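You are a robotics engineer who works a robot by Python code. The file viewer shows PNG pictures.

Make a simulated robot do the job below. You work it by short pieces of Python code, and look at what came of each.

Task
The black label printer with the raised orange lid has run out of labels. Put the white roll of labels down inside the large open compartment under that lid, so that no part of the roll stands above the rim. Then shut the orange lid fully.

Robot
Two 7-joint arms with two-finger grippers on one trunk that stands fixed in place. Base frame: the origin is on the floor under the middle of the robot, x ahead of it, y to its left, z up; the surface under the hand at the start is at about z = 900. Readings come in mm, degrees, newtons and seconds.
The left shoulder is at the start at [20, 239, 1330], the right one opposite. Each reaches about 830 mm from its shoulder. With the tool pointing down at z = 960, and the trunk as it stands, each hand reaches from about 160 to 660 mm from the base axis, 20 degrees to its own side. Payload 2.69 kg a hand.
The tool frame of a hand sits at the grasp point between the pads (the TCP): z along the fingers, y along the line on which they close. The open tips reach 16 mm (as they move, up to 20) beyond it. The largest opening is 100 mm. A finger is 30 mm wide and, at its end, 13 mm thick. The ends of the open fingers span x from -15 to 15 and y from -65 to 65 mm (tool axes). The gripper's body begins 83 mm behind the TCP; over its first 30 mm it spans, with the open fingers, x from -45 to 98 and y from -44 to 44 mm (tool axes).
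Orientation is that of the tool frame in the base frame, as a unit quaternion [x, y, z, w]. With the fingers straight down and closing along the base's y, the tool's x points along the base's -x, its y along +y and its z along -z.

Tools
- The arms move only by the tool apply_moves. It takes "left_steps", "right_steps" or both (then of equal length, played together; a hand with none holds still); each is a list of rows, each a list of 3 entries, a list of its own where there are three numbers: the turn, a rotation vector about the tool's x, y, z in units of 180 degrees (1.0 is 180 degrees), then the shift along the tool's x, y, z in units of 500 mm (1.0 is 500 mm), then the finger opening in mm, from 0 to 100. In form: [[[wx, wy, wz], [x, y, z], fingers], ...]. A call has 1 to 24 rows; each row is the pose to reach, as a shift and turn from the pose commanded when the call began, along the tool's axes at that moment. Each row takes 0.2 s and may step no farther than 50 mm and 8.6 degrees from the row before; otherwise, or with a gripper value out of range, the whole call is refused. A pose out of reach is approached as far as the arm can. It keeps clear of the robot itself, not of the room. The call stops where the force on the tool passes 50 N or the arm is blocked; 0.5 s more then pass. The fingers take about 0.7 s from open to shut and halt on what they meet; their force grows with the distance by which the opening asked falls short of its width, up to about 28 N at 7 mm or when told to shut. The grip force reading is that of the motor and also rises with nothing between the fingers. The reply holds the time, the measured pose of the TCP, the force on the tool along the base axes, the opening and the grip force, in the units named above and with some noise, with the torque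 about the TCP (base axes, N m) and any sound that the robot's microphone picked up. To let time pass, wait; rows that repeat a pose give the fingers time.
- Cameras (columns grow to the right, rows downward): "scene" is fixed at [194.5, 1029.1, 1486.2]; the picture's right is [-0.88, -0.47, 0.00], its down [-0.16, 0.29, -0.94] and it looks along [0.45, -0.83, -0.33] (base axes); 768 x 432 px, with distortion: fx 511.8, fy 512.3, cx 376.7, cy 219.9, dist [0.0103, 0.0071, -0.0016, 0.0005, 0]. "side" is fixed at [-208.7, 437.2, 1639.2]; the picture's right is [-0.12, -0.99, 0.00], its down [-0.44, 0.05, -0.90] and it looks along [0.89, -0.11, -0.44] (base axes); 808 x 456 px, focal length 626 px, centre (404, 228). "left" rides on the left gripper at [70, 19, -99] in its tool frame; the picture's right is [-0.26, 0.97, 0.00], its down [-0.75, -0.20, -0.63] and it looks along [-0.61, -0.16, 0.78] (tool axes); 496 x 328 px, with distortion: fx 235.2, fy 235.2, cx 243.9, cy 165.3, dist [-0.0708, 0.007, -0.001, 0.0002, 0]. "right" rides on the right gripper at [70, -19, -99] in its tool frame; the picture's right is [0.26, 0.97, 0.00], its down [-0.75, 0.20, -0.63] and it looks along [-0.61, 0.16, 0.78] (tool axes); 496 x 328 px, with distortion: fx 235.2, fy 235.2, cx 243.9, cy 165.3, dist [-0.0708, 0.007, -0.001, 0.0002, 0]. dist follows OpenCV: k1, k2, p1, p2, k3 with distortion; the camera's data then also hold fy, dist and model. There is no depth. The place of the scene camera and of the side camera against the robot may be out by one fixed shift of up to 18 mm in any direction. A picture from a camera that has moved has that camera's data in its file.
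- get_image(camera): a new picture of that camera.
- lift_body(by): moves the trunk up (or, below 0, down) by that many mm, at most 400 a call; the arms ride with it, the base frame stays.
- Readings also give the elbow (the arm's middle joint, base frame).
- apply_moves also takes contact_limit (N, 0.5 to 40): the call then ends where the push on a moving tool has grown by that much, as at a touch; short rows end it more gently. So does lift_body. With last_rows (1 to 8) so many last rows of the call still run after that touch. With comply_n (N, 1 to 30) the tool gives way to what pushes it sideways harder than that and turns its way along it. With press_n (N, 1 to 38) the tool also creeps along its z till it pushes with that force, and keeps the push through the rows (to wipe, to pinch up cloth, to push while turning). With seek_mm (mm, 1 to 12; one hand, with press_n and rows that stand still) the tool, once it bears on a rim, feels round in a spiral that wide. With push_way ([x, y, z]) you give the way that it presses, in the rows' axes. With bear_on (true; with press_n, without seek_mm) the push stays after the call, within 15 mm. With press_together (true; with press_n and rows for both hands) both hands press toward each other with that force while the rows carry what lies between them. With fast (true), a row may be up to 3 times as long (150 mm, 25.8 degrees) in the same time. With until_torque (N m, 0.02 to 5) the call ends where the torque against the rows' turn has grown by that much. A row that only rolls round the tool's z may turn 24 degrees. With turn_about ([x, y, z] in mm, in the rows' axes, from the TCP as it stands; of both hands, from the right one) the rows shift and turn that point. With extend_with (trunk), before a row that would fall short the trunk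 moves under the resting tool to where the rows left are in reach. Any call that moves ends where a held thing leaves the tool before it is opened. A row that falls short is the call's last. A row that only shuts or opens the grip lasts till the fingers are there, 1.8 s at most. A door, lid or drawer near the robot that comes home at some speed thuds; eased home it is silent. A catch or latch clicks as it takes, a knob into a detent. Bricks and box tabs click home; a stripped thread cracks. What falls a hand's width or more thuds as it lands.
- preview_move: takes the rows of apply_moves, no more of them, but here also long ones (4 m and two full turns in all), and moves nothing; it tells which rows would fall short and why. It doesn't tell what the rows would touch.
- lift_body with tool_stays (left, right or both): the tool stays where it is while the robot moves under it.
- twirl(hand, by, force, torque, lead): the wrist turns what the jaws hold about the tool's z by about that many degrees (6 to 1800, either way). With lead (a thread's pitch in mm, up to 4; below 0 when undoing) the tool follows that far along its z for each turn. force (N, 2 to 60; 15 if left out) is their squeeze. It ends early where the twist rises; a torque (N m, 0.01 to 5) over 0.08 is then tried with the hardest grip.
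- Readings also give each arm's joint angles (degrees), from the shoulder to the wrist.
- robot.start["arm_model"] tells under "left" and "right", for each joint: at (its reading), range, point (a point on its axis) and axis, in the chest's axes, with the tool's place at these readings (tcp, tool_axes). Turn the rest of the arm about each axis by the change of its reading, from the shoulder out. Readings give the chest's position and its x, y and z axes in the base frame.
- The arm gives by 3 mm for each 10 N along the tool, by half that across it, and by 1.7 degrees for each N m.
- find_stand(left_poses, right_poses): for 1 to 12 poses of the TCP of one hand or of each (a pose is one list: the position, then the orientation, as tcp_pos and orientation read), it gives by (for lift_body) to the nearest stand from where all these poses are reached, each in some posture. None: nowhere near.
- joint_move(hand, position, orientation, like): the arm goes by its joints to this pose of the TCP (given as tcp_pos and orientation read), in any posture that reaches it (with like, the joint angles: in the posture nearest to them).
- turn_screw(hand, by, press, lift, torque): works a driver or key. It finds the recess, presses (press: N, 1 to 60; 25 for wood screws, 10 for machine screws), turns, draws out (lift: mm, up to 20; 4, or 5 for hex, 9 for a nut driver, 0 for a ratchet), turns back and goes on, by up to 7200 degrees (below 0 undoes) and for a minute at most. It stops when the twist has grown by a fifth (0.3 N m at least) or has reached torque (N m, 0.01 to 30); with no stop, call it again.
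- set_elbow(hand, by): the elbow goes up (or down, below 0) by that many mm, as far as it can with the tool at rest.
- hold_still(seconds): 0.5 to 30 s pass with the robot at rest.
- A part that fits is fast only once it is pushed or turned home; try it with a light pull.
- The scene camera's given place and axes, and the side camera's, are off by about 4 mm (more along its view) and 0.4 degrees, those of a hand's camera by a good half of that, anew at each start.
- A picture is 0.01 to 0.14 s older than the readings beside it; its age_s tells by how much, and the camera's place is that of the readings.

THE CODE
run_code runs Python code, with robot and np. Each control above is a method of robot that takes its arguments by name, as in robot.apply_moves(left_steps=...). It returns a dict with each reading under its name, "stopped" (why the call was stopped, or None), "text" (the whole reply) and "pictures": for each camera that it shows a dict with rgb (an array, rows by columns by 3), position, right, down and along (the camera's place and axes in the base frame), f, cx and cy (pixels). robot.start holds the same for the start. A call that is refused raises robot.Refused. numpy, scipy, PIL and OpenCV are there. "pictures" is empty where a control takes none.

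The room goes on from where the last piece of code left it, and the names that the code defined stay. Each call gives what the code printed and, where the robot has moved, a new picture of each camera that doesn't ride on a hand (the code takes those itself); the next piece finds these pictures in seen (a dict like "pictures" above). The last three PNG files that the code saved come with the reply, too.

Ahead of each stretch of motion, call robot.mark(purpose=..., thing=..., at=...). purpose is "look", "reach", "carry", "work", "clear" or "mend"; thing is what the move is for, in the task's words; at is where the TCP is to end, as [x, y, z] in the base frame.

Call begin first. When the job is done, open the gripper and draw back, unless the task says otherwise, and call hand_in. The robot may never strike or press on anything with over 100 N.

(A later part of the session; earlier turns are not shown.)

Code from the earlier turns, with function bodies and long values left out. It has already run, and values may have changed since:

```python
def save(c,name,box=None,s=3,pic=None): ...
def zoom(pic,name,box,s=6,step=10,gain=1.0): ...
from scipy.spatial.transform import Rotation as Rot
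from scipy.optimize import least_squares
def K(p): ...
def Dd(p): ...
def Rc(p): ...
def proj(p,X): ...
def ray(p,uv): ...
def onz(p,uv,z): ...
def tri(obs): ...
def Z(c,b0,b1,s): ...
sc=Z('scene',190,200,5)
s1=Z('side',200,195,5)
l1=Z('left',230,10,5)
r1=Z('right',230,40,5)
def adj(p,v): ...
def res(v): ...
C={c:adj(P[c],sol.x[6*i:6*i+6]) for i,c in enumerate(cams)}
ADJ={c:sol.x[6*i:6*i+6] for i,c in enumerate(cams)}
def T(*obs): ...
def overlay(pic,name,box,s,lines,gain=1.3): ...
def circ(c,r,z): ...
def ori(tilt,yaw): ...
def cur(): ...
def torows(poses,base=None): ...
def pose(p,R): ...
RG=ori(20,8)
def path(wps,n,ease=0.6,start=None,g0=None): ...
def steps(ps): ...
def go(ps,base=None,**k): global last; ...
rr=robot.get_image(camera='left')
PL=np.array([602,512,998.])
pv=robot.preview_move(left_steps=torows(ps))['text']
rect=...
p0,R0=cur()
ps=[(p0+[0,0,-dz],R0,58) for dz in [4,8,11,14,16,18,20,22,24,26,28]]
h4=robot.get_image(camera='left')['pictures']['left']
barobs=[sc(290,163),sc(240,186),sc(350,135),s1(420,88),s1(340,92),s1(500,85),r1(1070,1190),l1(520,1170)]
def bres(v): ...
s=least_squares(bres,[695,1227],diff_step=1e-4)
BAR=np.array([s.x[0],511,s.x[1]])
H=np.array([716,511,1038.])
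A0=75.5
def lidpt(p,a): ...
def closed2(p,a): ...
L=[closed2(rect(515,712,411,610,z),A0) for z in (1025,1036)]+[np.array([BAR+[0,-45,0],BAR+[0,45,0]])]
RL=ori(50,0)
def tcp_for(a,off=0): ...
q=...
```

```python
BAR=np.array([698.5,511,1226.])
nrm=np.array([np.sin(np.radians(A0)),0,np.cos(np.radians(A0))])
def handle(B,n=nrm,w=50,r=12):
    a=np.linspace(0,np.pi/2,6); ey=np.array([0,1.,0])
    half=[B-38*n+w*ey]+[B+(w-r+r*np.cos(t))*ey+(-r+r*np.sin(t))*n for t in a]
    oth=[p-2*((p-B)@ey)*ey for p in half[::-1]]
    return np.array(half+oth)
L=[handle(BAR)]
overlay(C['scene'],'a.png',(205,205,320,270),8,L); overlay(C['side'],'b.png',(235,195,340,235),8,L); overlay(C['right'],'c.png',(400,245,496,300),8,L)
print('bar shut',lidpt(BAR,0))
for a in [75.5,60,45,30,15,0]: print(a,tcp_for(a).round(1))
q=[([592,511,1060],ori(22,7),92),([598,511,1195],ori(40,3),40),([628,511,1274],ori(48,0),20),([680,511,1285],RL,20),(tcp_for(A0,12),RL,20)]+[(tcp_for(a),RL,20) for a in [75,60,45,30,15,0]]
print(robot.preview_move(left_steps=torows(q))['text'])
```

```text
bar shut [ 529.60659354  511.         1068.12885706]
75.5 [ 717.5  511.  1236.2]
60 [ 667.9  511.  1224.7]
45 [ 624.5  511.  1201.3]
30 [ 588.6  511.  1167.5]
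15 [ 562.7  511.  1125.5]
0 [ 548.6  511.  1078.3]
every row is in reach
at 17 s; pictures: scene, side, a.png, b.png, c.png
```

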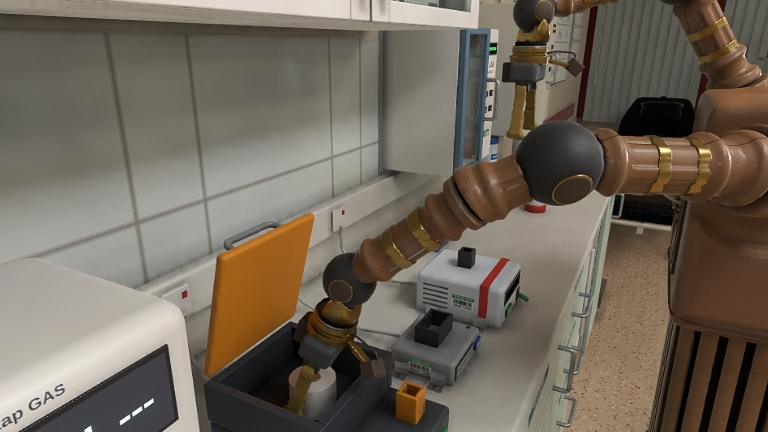

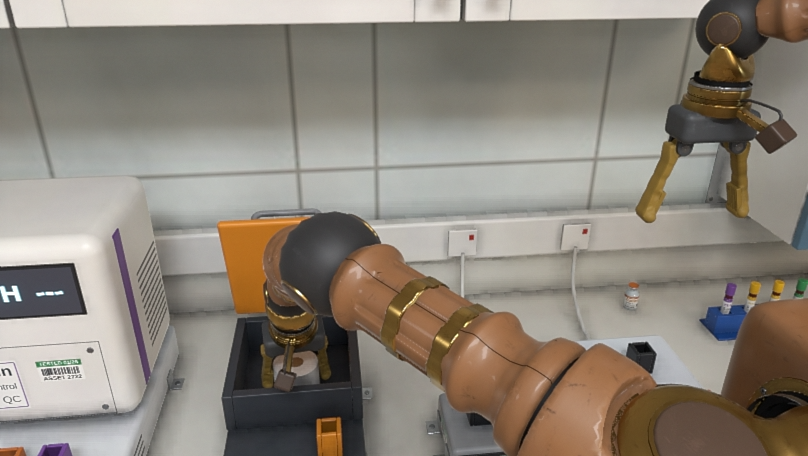

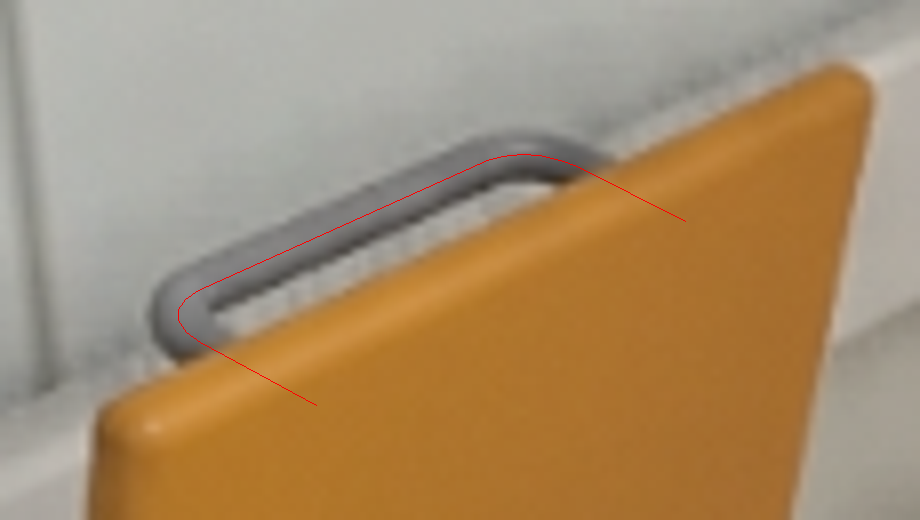

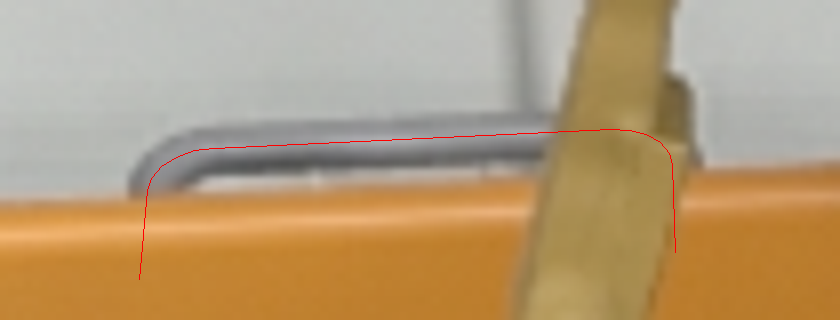

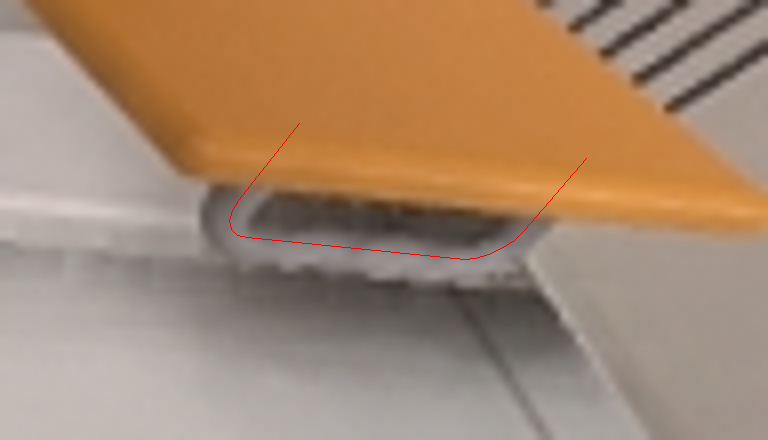

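```python
p0,R0=cur()
UP=np.array([592,510,1075.])
robot.mark(purpose='clear',thing='white roll of labels',at=list(map(float,UP)))
ps=[(p0,R0,92)]+path([(p0+[-2,0,40],R0,92),(UP,ori(23,7),92)],5,g0=92,ease=0.5)
go(ps)
h5=robot.get_image(camera='left')['pictures']['left']
s5=adj(robot.get_image(camera='scene')['pictures']['scene'],ADJ['scene']); d5=adj(robot.get_image(camera='side')['pictures']['side'],ADJ['side'])
L=[circ(p0,35.3,1013),rect(530,700,425,595,1024.3)]
overlay(h5,'a.png',(0,0,496,328),2,L,1.3); overlay(s5,'b.png',(200,300,420,432),5,L); overlay(d5,'c.png',(210,300,380,420),5,L)
```

```text
t: 18.9
left_tcp_pos: [591.5, 510.5, 1073.8]
left_orientation: [-0.063, 0.978, 0.016, 0.198]
left_contact_force: [-0.3, 0.2, 0.0]
left_torque: [0.02, 0.0, 0.0]
left_finger_gap: 91.8
left_grasp_force: 0.0
left_joint angles: [121.3, 42.2, 10.9, 70.6, -40.2, -29.1, 1.6]
left_elbow: [241.8, 449.8, 1433.2]
right_tcp_pos: [430.2, 13.5, 1335.8]
right_orientation: [0.0, 1.0, -0.002, -0.001]
right_contact_force: [-0.4, 0.0, -1.2]
right_torque: [0.04, 0.04, 0.03]
right_finger_gap: 100.0
right_grasp_force: 0.0
right_joint angles: [153.7, -7.7, 39.2, 81.3, -12.0, -73.2, 42.1]
right_elbow: [179.0, -176.9, 1603.9]
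left joints allow a turn about the tool's z of: [180.0, -220.0]
trunk travel left (down, up): [-557.0, 133.0]
chest position: [23.2, -0.4, 1329.6]
chest axes: [[0.9998, 0.0, -0.0173], [0.0, 1.0, 0.0], [0.0173, 0.0, 0.9998]]
at 19 s; pictures: scene, side, a.png, b.png, c.png
```

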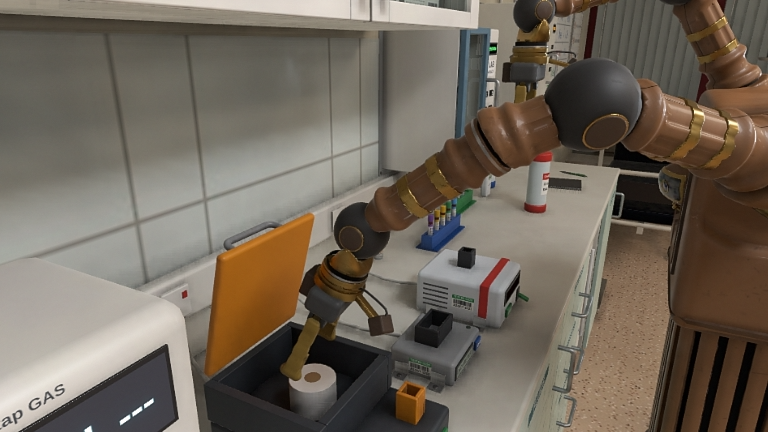

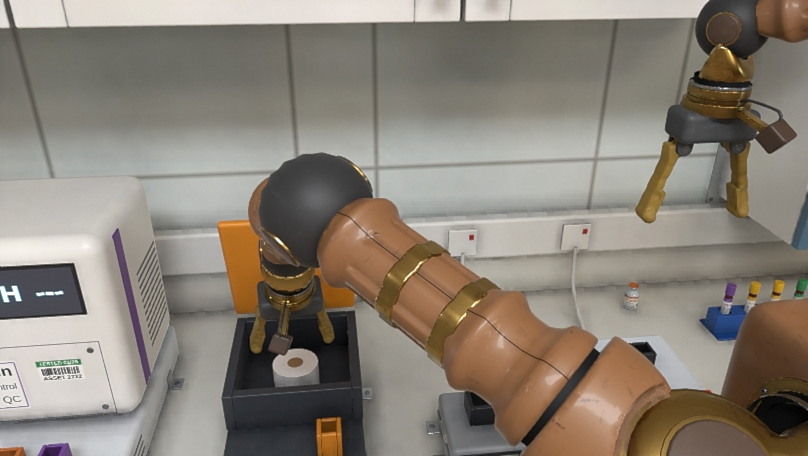

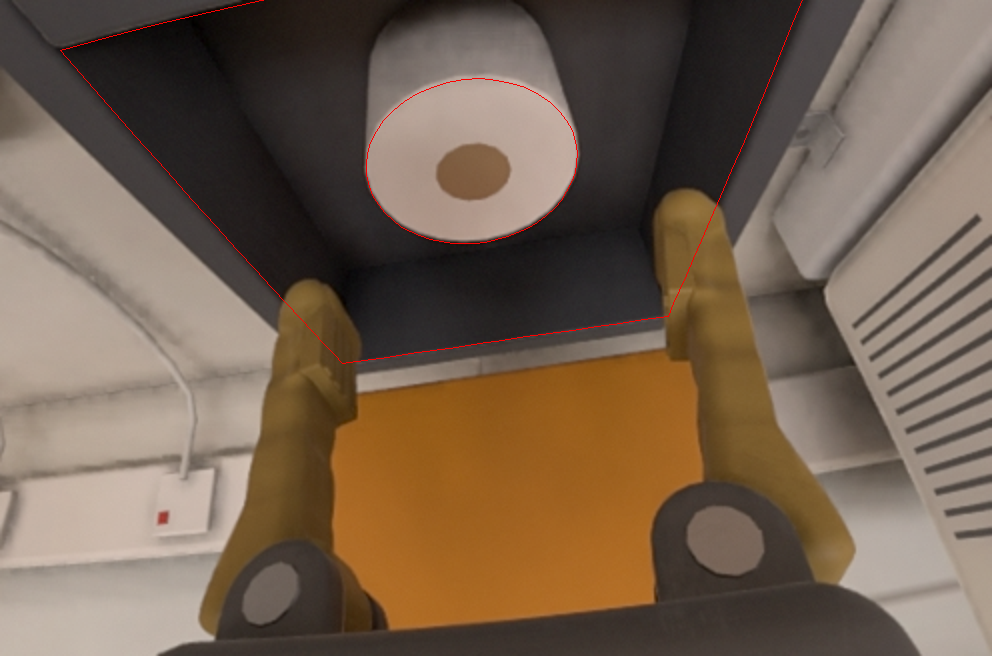

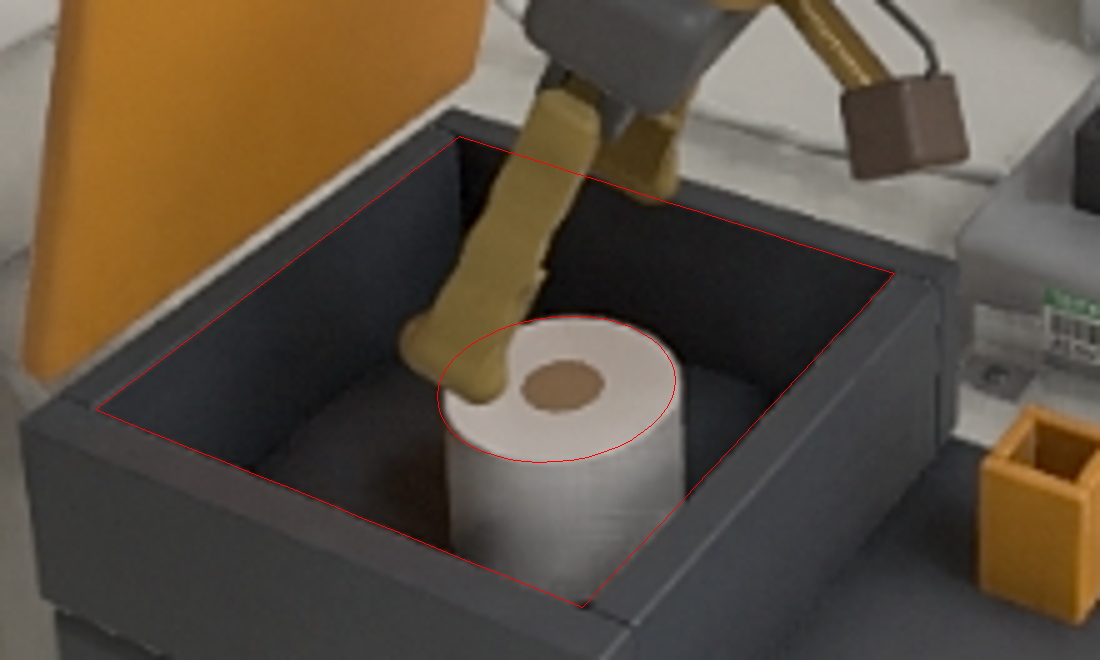

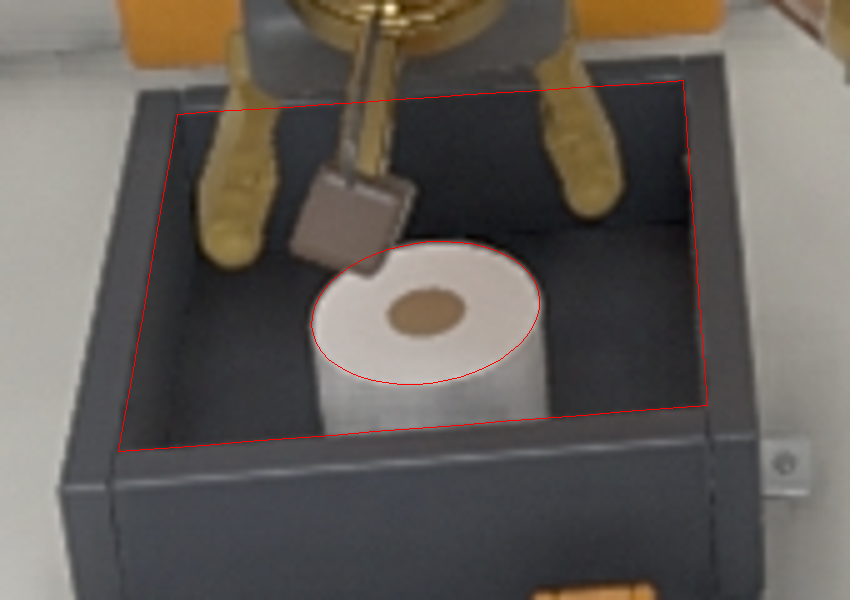

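```python
print('cabinet edge',tri([(C['side'],np.array([463,22.])),(C['scene'],np.array([371,21.]))]))
PC=tcp_for(A0,11)
ps=path([([594,511,1190],ori(39,3),45),([625,511,1270],ori(48,0),22),([680,511,1283],RL,22),(PC,RL,22)],16,g0=92,ease=0.7)
print(steps(ps)); 
for p,R,g in ps:
    tips=[p+R.apply([x,0,z]) for x in(-15,0,15) for z in (20,0,-20,-40)]
    print(p.round(0),round(min(np.hypot(t[0]-657,t[2]-1233) for t in tips)),round(min(np.hypot(t[0]-BAR[0],t[2]-BAR[2]) for t in tips)))
pv=robot.preview_move(left_steps=torows(ps))['text']; print(pv)
if 'every row' in pv:
    robot.mark(purpose='reach',thing='orange lid',at=list(map(float,PC)))
    go(ps)
    h6=robot.get_image(camera='left')['pictures']['left']; s6=adj(robot.get_image(camera='scene')['pictures']['scene'],ADJ['scene'])
    overlay(h6,'a.png',(0,0,496,328),2,[handle(BAR)],1.2); overlay(s6,'b.png',(190,140,380,300),5,[handle(BAR)])
```

```text
cabinet edge (array([ 635.62560446,  257.47738247, 1516.22585886]), [array([-0.1, -0.6]), array([0.1, 0.5])])
(np.float64(36.64289771530475), np.float64(4.283600023061726))
[ 592.  511. 1080.] 130 151
[ 592.  511. 1088.] 123 146
[ 592.  511. 1100.] 115 140
[ 592.  511. 1116.] 103 132
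[ 592.  511. 1137.] 91 122
[ 593.  511. 1164.] 78 108
[ 594.  511. 1193.] 60 89
[ 601.  511. 1229.] 32 72
[ 616.  511. 1261.] 30 66
[ 637.  511. 1275.] 23 59
[ 668.  511. 1282.] 30 40
[ 690.  511. 1281.] 43 31
[ 704.  511. 1271.] 46 24
[ 714.  511. 1261.] 43 23
[ 720.  511. 1252.] 40 19
[ 725.  511. 1245.] 38 18
every row is in reach
t: 22.7
left_tcp_pos: [724.5, 509.4, 1245.3]
left_orientation: [0.004, 0.906, -0.004, 0.423]
left_contact_force: [0.2, 0.3, 0.5]
left_torque: [0.0, -0.01, 0.01]
left_finger_gap: 23.1
left_grasp_force: 0.1
left_joint angles: [117.0, 41.9, 34.1, 46.5, -34.1, -30.1, -19.7]
left_elbow: [255.2, 445.5, 1421.9]
right_tcp_pos: [430.0, 13.5, 1336.0]
right_orientation: [0.001, 1.0, -0.002, -0.001]
right_contact_force: [-0.5, -0.1, 0.2]
right_torque: [0.01, -0.02, 0.0]
right_finger_gap: 100.0
right_grasp_force: 0.1
right_joint angles: [153.8, -7.7, 39.3, 81.3, -12.0, -73.3, 42.1]
right_elbow: [179.0, -176.9, 1603.9]
left joints allow a turn about the tool's z of: [150.0, -220.0]
trunk travel left (down, up): [-557.0, 133.0]
chest position: [23.0, -0.4, 1329.2]
chest axes: [[0.9999, -0.0001, -0.0172], [0.0, 1.0, -0.0001], [0.0172, 0.0, 0.9999]]
at 23 s; pictures: scene, side, a.png, b.png
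```

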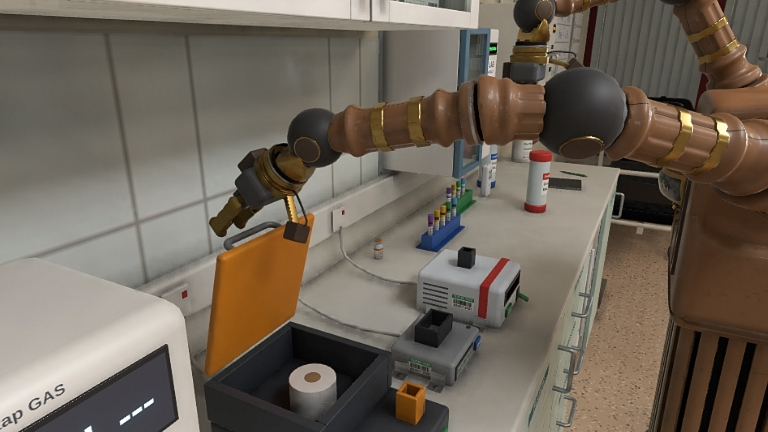

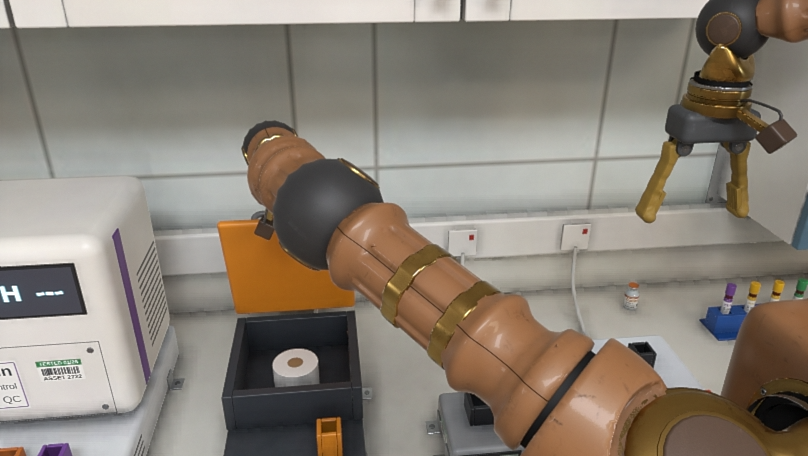

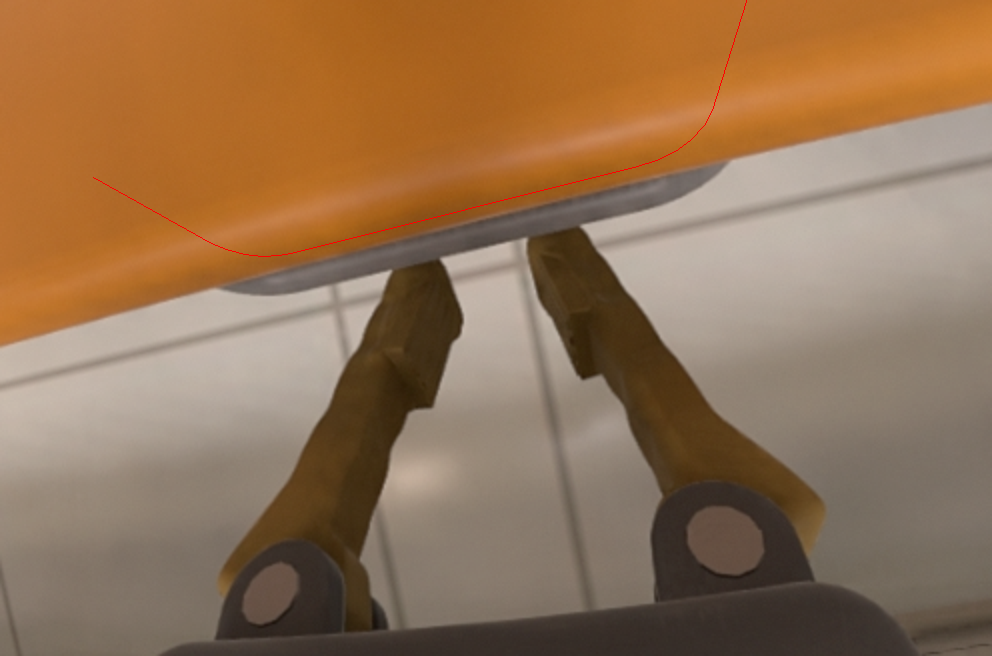

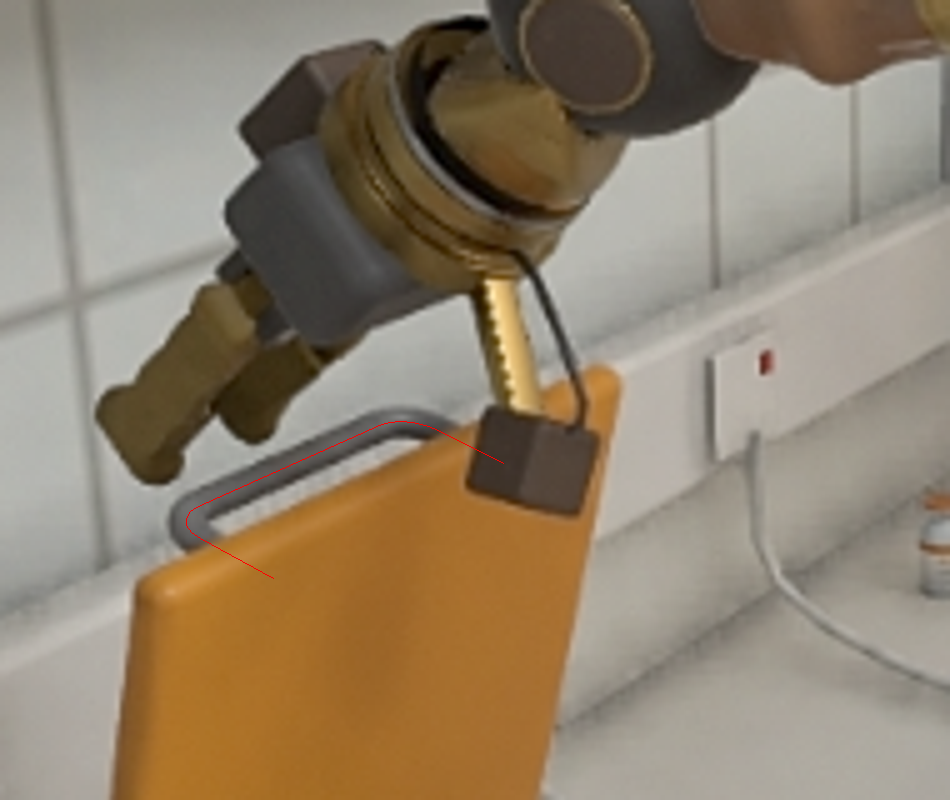

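```python
BAR=np.array([698.5,510,1227.5]); H=np.array([716,510,1039.])
n=20; t=np.arange(1,n+1)/n; s=t-0.6*np.sin(2*np.pi*t)/(2*np.pi)
ang=A0+(9-A0)*s; off=[7,3,0]+[0]*(n-3)
ps=[(tcp_for(a,o-1),RL,22) for a,o in zip(ang,off)]
print(steps(ps)); pv=robot.preview_move(left_steps=torows(ps))['text']; print(pv)
if 'every row' in pv:
    robot.mark(purpose='work',thing='orange lid',at=list(map(float,tcp_for(0,-2))))
    go(ps)
    def look(a):
        h6=robot.get_image(camera='left')['pictures']['left']; s6=adj(robot.get_image(camera='scene')['pictures']['scene'],ADJ['scene'])
        L=[np.array([lidpt(p,a) for p in handle(BAR)])]
        overlay(h6,'a.png',(0,0,496,328),2,L,1.2); overlay(s6,'b.png',(190,240,480,432),4,L)
    look(9)
```

```text
(np.float64(17.463682546779044), np.float64(0.6505885895721183))
every row is in reach
t: 27.3
left_tcp_pos: [555.4, 509.7, 1107.0]
left_orientation: [-0.003, 0.906, 0.004, 0.423]
left_contact_force: [0.5, -0.6, 0.2]
left_torque: [0.02, 0.01, 0.02]
left_finger_gap: 23.1
left_grasp_force: 0.1
left_joint angles: [139.3, 50.5, -7.3, 97.4, -42.7, 12.3, -8.2]
left_elbow: [176.9, 490.6, 1464.6]
right_tcp_pos: [430.2, 13.6, 1335.9]
right_orientation: [0.001, 1.0, -0.002, -0.001]
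right_contact_force: [0.3, 0.5, 0.3]
right_torque: [0.01, 0.0, 0.02]
right_finger_gap: 100.0
right_grasp_force: 0.0
right_joint angles: [153.7, -7.7, 39.3, 81.3, -12.0, -73.3, 42.1]
right_elbow: [180.8, -178.5, 1602.7]
left joints allow a turn about the tool's z of: [320.0, -310.0]
trunk travel left (down, up): [-557.0, 133.0]
chest position: [23.1, -0.2, 1329.2]
chest axes: [[0.9999, -0.0001, -0.0173], [0.0, 1.0, -0.0001], [0.0173, 0.0001, 0.9999]]
at 27 s; pictures: scene, side, a.png, b.png
```

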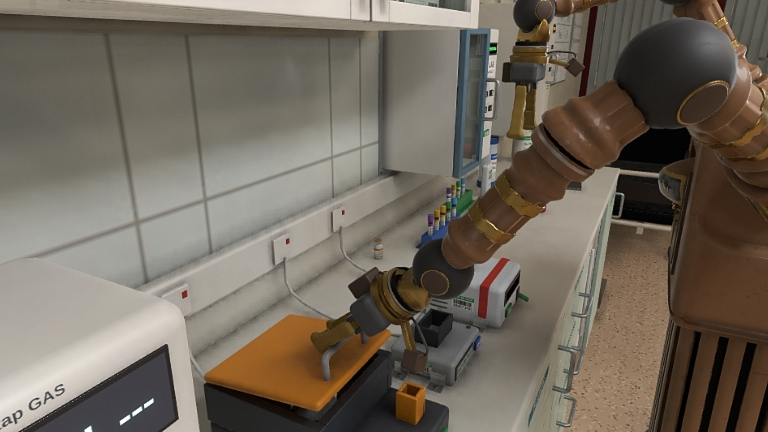

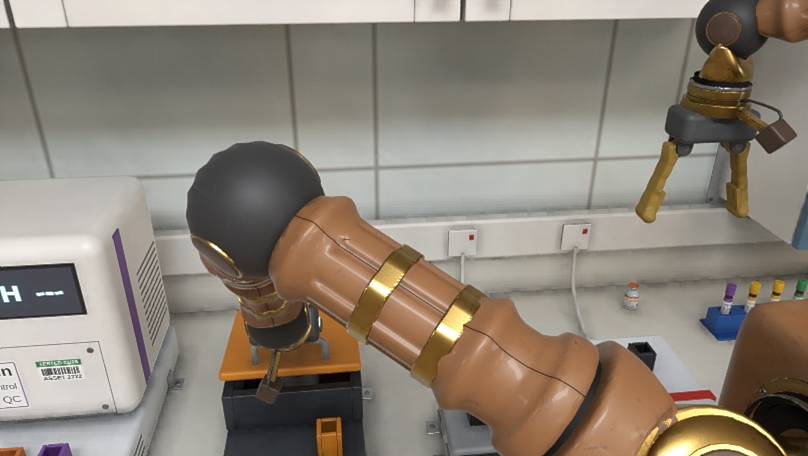

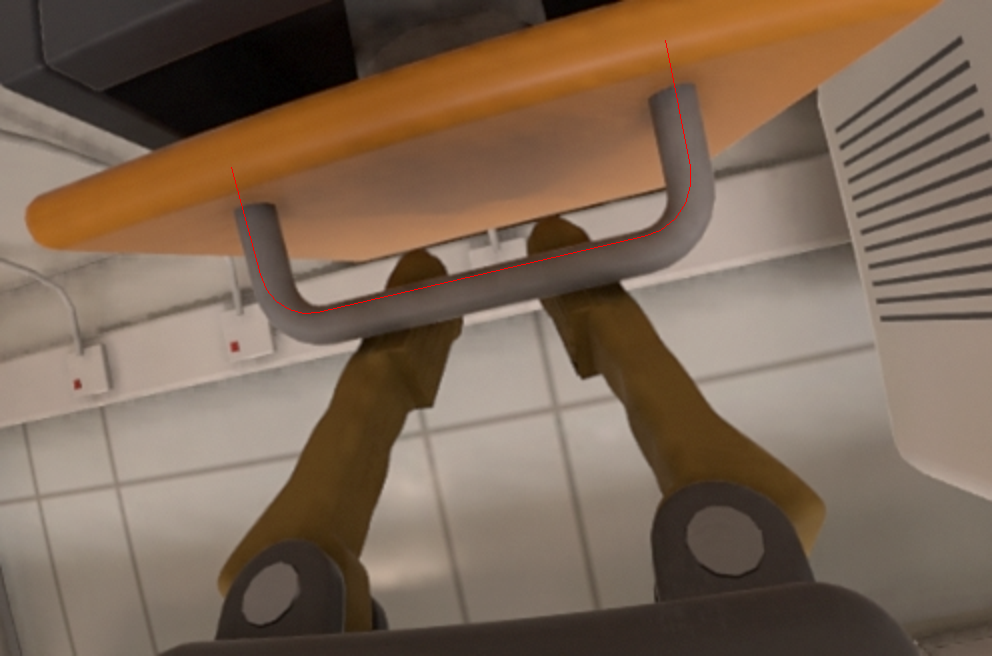

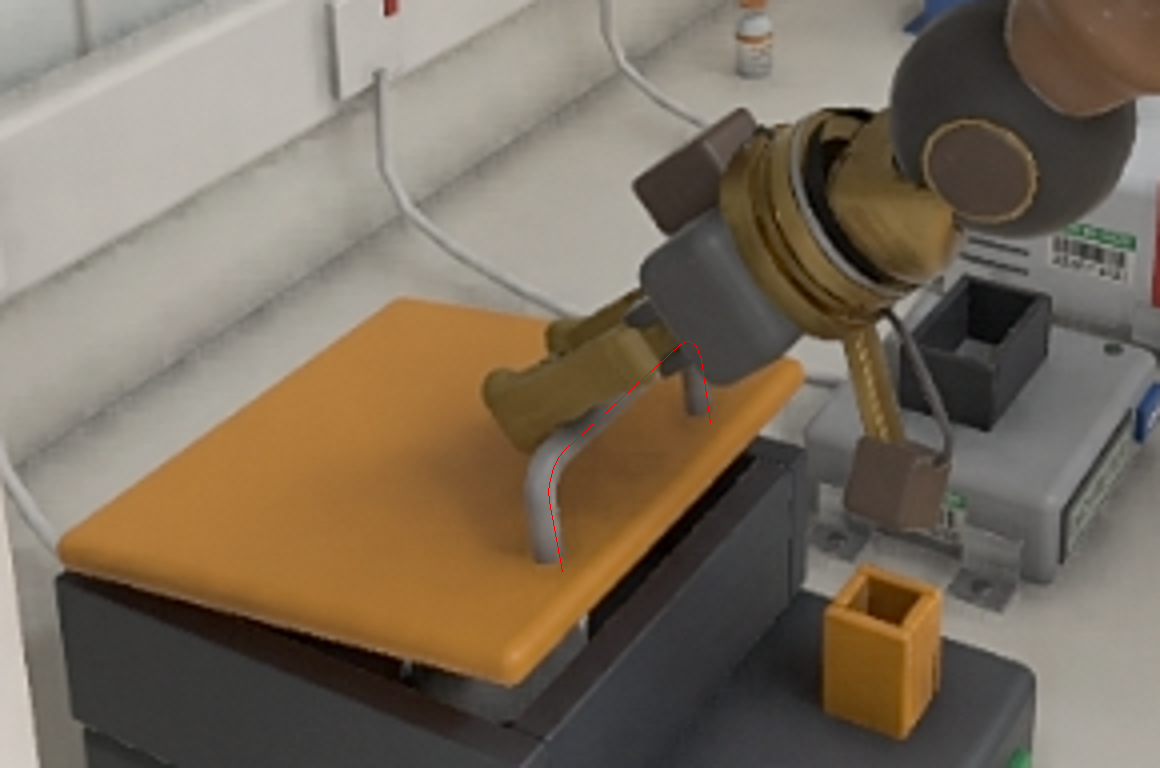

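```python
ps=[(tcp_for(a,-1),RL,22) for a in [7.6,6.2,4.8,3.5,2.3,1.3,0.5,-0.2,-0.8,-1.4,-2,-2.6,-3.2,-3.8,-4.4,-5]]
go(ps,contact_limit=8)
look(0)
```

```text
t: 29.6
left_tcp_pos: [549.3, 509.9, 1084.7]
left_orientation: [0.003, 0.904, 0.0, 0.426]
left_contact_force: [2.9, -0.7, -0.4]
left_torque: [0.05, 0.0, -0.06]
left_finger_gap: 23.1
left_grasp_force: 0.1
left_joint angles: [135.9, 52.0, -6.4, 97.1, -46.5, 15.0, -6.3]
left_elbow: [175.8, 497.1, 1449.7]
right_tcp_pos: [429.9, 12.7, 1336.1]
right_orientation: [0.0, 1.0, -0.002, -0.001]
right_contact_force: [-0.1, -0.1, 1.1]
right_torque: [0.01, -0.01, 0.0]
right_finger_gap: 100.0
right_grasp_force: 0.1
right_joint angles: [153.8, -7.7, 39.2, 81.7, -12.0, -72.9, 42.1]
right_elbow: [181.2, -176.9, 1604.2]
left joints allow a turn about the tool's z of: [320.0, -310.0]
trunk travel left (down, up): [-558.0, 132.0]
chest position: [22.6, -0.3, 1329.8]
chest axes: [[0.9998, 0.0, -0.0173], [0.0, 1.0, 0.0], [0.0173, 0.0, 0.9998]]
stopped in row 9 (left hand): the force on the tool changed by as much as was asked; the commanded pose now lies on the row's line, as far along as the tool got
at 30 s; pictures: scene, side, a.png, b.png
```

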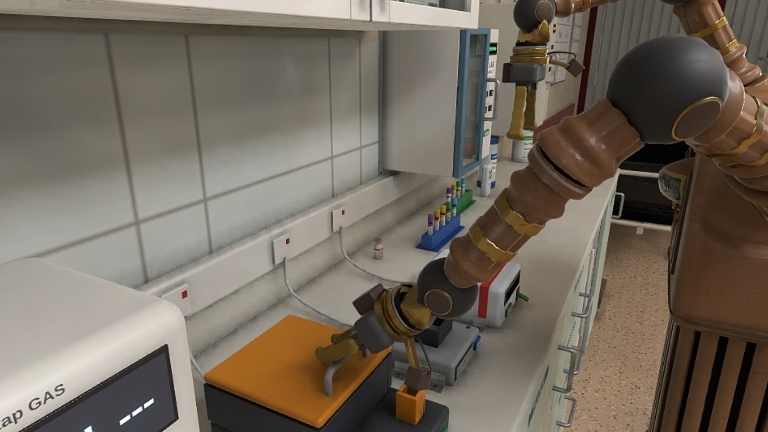

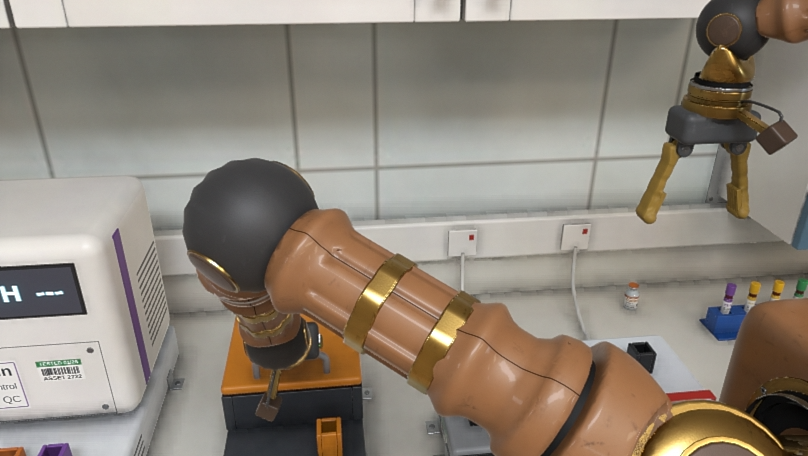

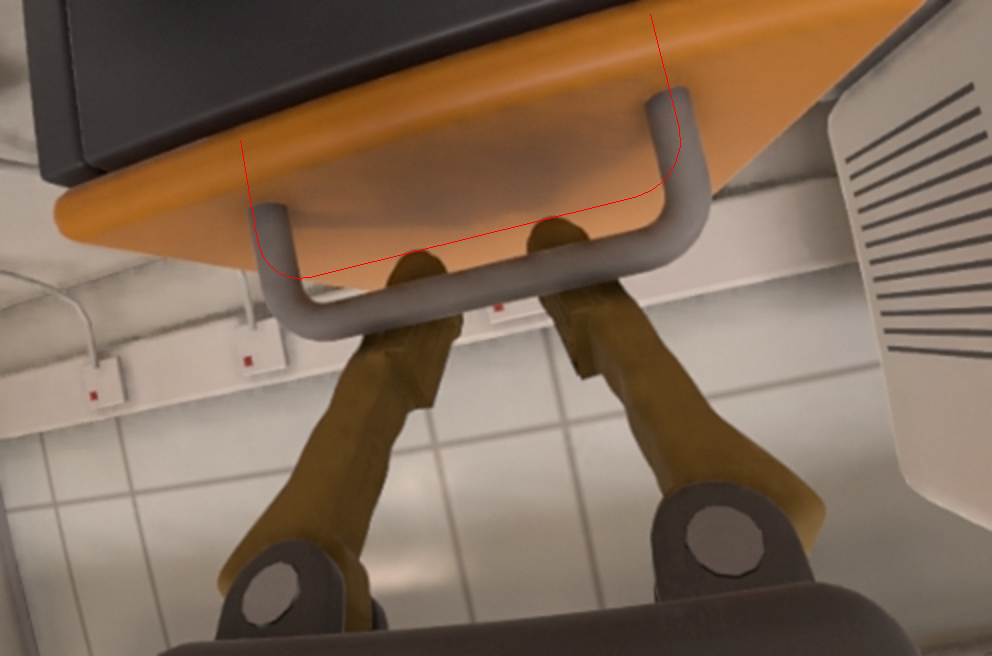

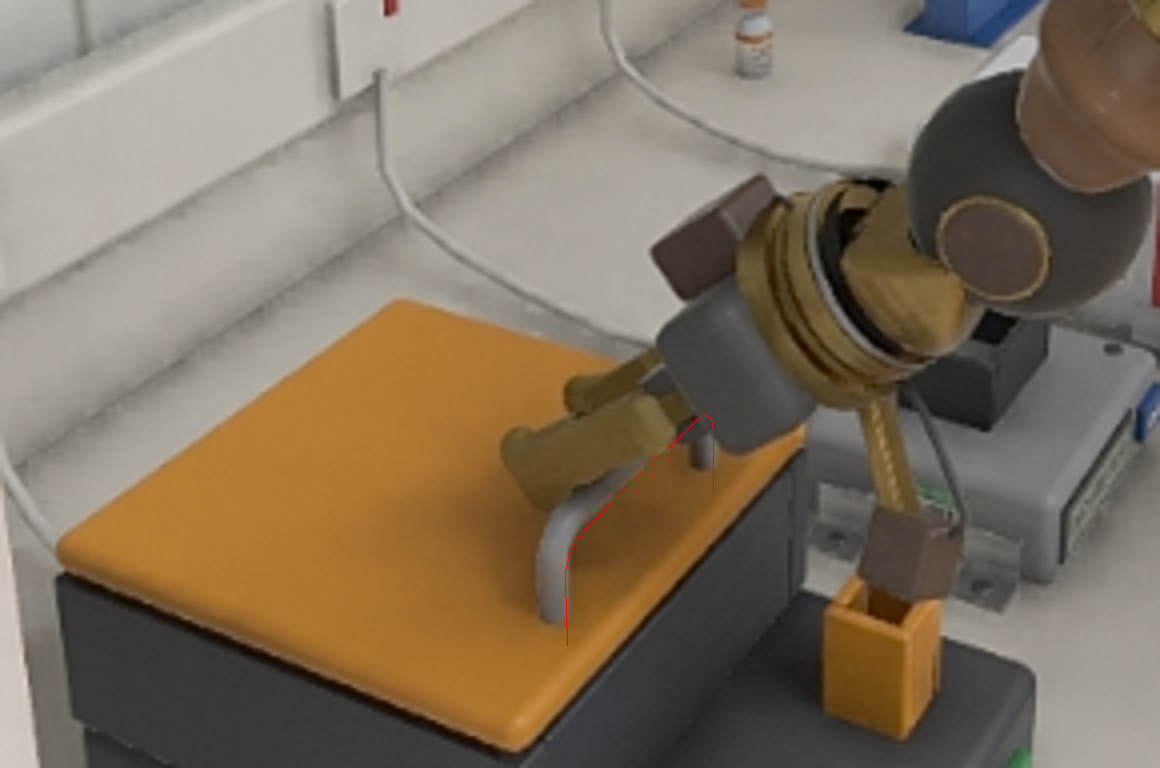

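```python
ims=[robot.get_image(camera='scene')['pictures']['scene'] for _ in range(4)]
s7=adj(ims[0],ADJ['scene']); s7['rgb']=np.mean([i['rgb'] for i in ims],0)
d7=adj(robot.get_image(camera='side')['pictures']['side'],ADJ['side'])
r7=robot.get_image(camera='right')['pictures']['right']
from scipy.ndimage import map_coordinates
def edge(pic,x,y,z0,z1):
    zs=np.linspace(z0,z1,120); uv=proj(pic,np.c_[np.full(120,x),np.full(120,y),zs]); a=pic['rgb'].astype(float)
    o=map_coordinates(a[...,0]-a[...,2],[uv[:,1],uv[:,0]],order=1); th=(o[:15].mean()+o[-15:].mean())/2
    return zs[np.argmax(o>th)]
xs=np.arange(530,705,20); zz=[edge(s7,x,608,1018,1040) for x in xs]; print(np.round(zz,1),'angle',-np.degrees(np.polyfit(xs,zz,1)[0]))
zoom(s7,'a.png',(195,350,345,432),8,gain=1.6); zoom(d7,'b.png',(210,350,380,420),7,gain=1.5); zoom(r7,'c.png',(360,110,496,230),7,gain=1.5)
```

```text
[1029.3 1029.3 1029.3 1029.3 1029.6 1030.2 1030.  1030.  1030.2] angle -0.3972186394813793
at 30 s; pictures: a.png, b.png, c.png
```

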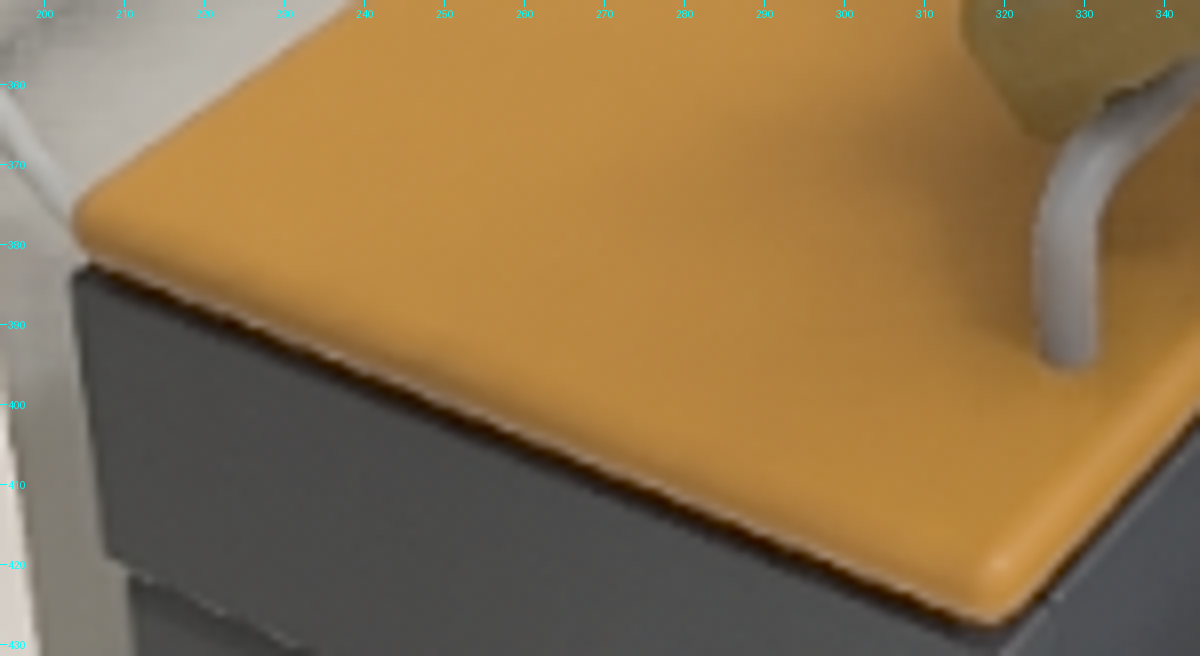

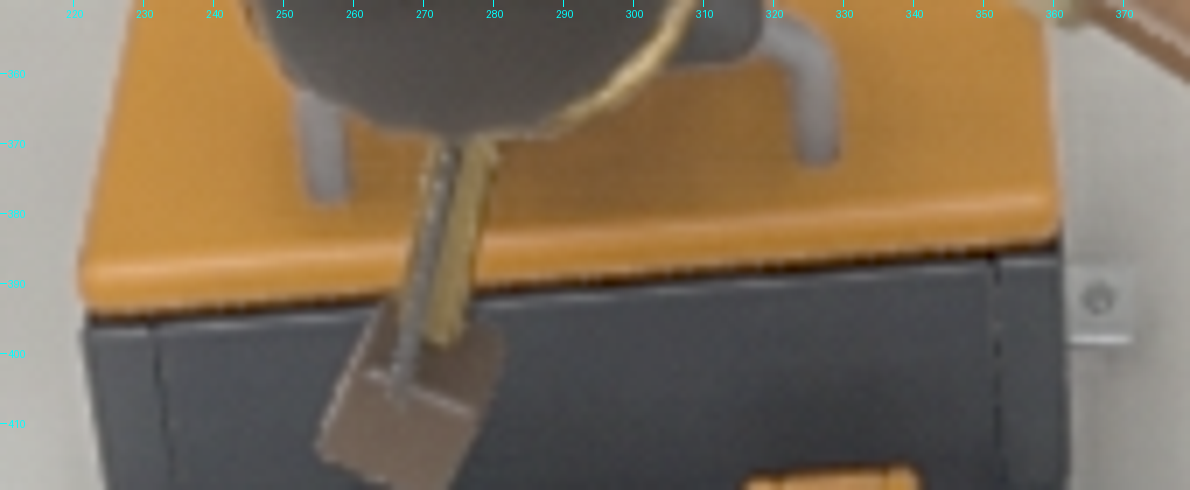

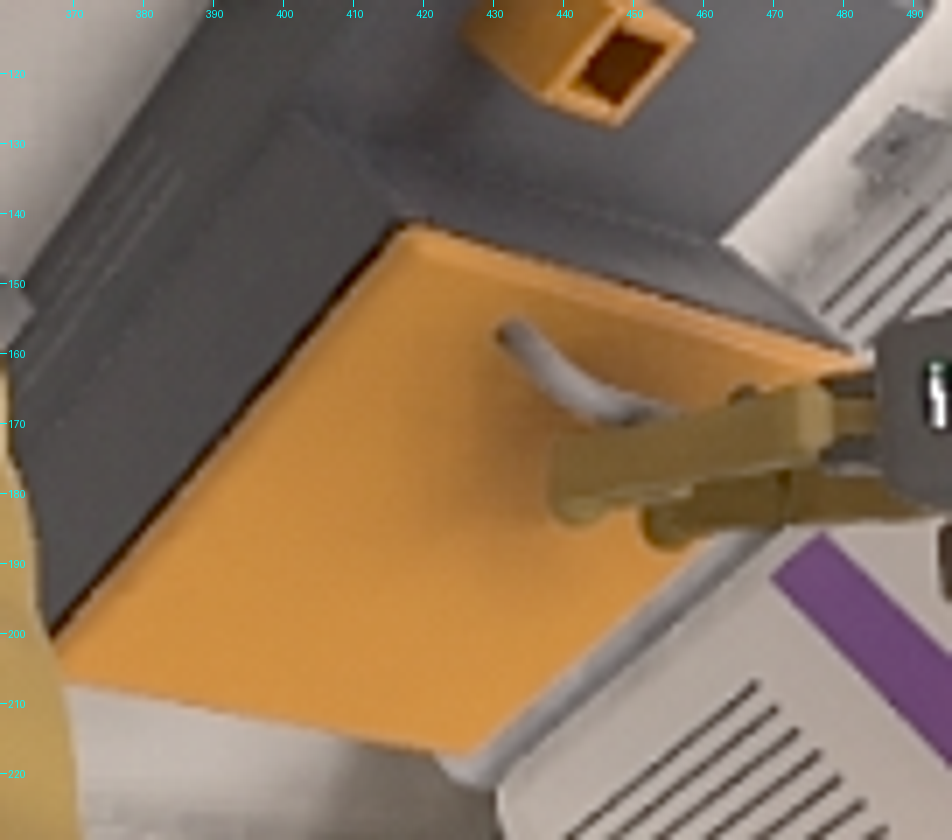

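```python
p0,R0=cur()
END=np.array([490,500,1210.])
ps=path([(p0+[1,0,38],R0,23),(END,ori(38,0),100)],9,g0=22,ease=0.7)
print(steps(ps)); pv=robot.preview_move(left_steps=torows(ps))['text']; print(pv)
if 'every row' in pv:
    robot.mark(purpose='clear',thing='orange lid',at=list(map(float,END)))
    go(ps)
    ims=[robot.get_image(camera='scene')['pictures']['scene'] for _ in range(4)]
    s8=adj(ims[0],ADJ['scene']); s8['rgb']=np.mean([i['rgb'] for i in ims],0)
    zz=[edge(s8,x,608,1018,1040) for x in xs]; print(np.round(zz,1),'angle',-np.degrees(np.polyfit(xs,zz,1)[0]))
    zoom(s8,'a.png',(190,230,540,432),4,step=50,gain=1.3)
```

```text
(np.float64(25.997383508185784), np.float64(3.321283760069721))
every row is in reach
t: 32.0
left_tcp_pos: [489.7, 500.9, 1209.8]
left_orientation: [-0.002, 0.946, -0.001, 0.323]
left_contact_force: [-0.6, -0.4, -0.4]
left_torque: [0.0, -0.02, 0.0]
left_finger_gap: 100.0
left_grasp_force: 0.0
left_joint angles: [168.5, 45.0, -19.5, 107.1, -44.2, -14.2, -3.8]
left_elbow: [90.9, 472.1, 1541.1]
right_tcp_pos: [429.9, 12.6, 1336.1]
right_orientation: [0.001, 1.0, -0.002, -0.001]
right_contact_force: [0.5, -0.5, -0.3]
right_torque: [0.0, -0.04, -0.01]
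right_finger_gap: 100.0
right_grasp_force: 0.1
right_joint angles: [153.8, -7.7, 39.2, 81.7, -12.1, -72.9, 42.1]
right_elbow: [181.2, -176.9, 1604.2]
left joints allow a turn about the tool's z of: [190.0, -270.0]
trunk travel left (down, up): [-558.0, 132.0]
chest position: [22.5, -0.3, 1329.8]
chest axes: [[0.9999, -0.0001, -0.0173], [0.0001, 1.0, -0.0001], [0.0173, 0.0001, 0.9999]]
[1029.5 1029.3 1029.5 1029.3 1029.5 1029.8 1029.5 1029.6 1029.8] angle -0.15006037491522584
at 32 s; pictures: scene, side, a.png
```

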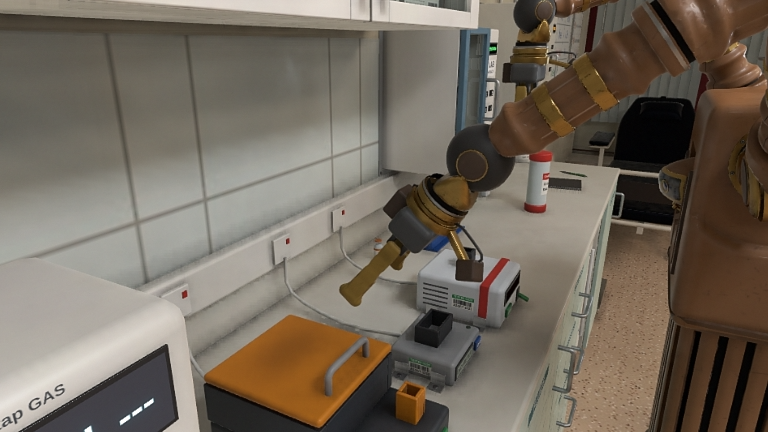

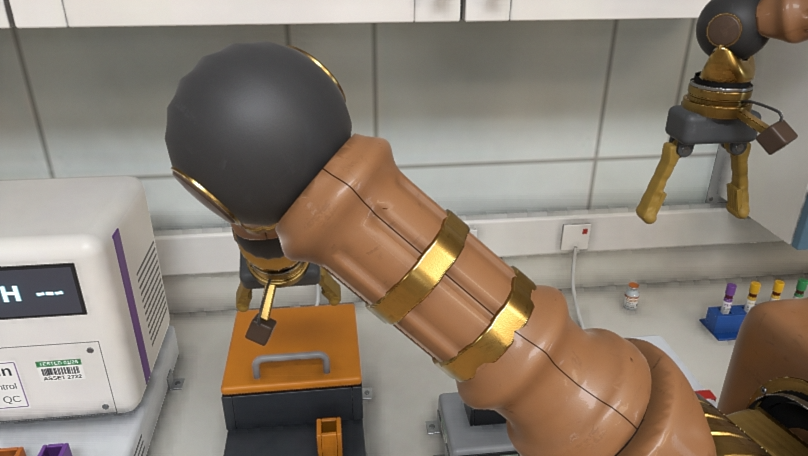

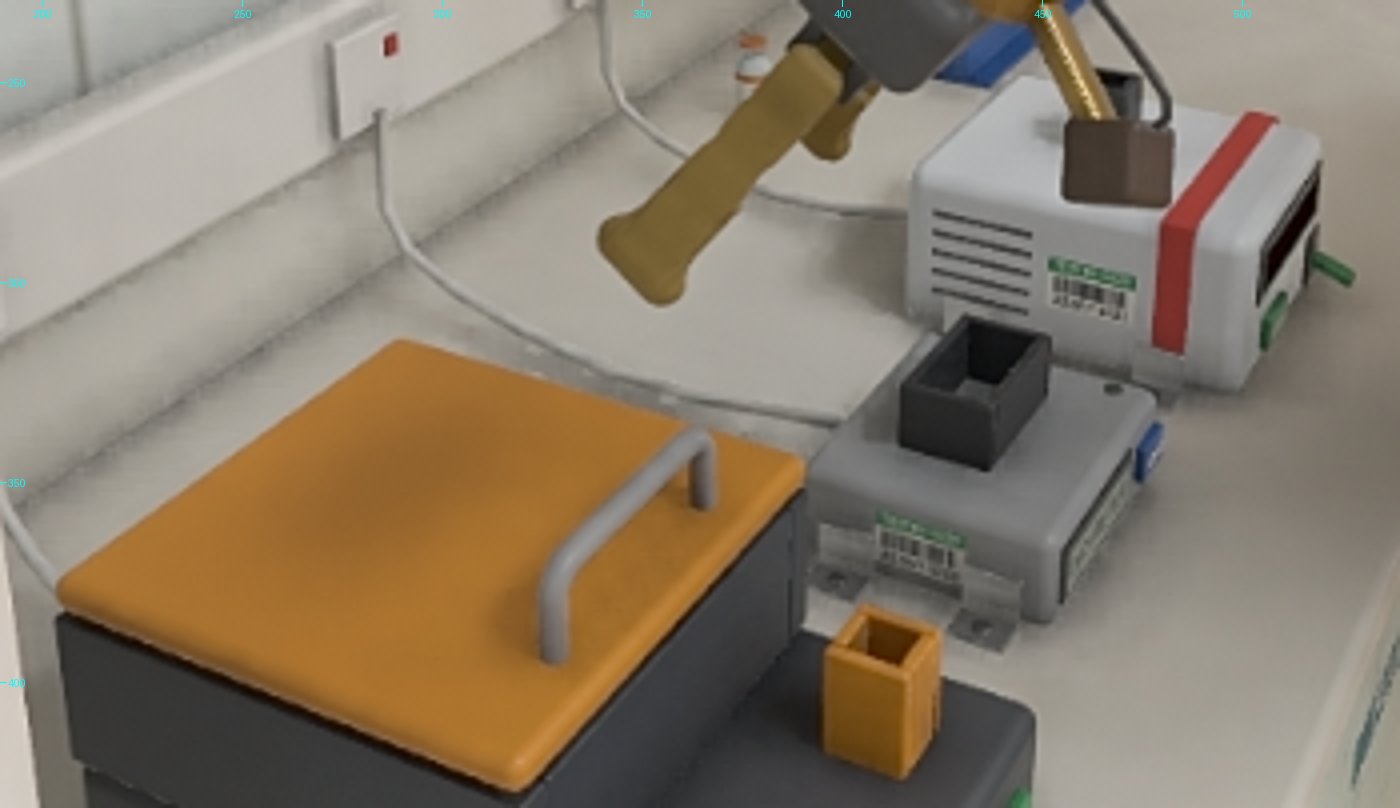

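Request:
hand_in()

```text
Handed in.
```

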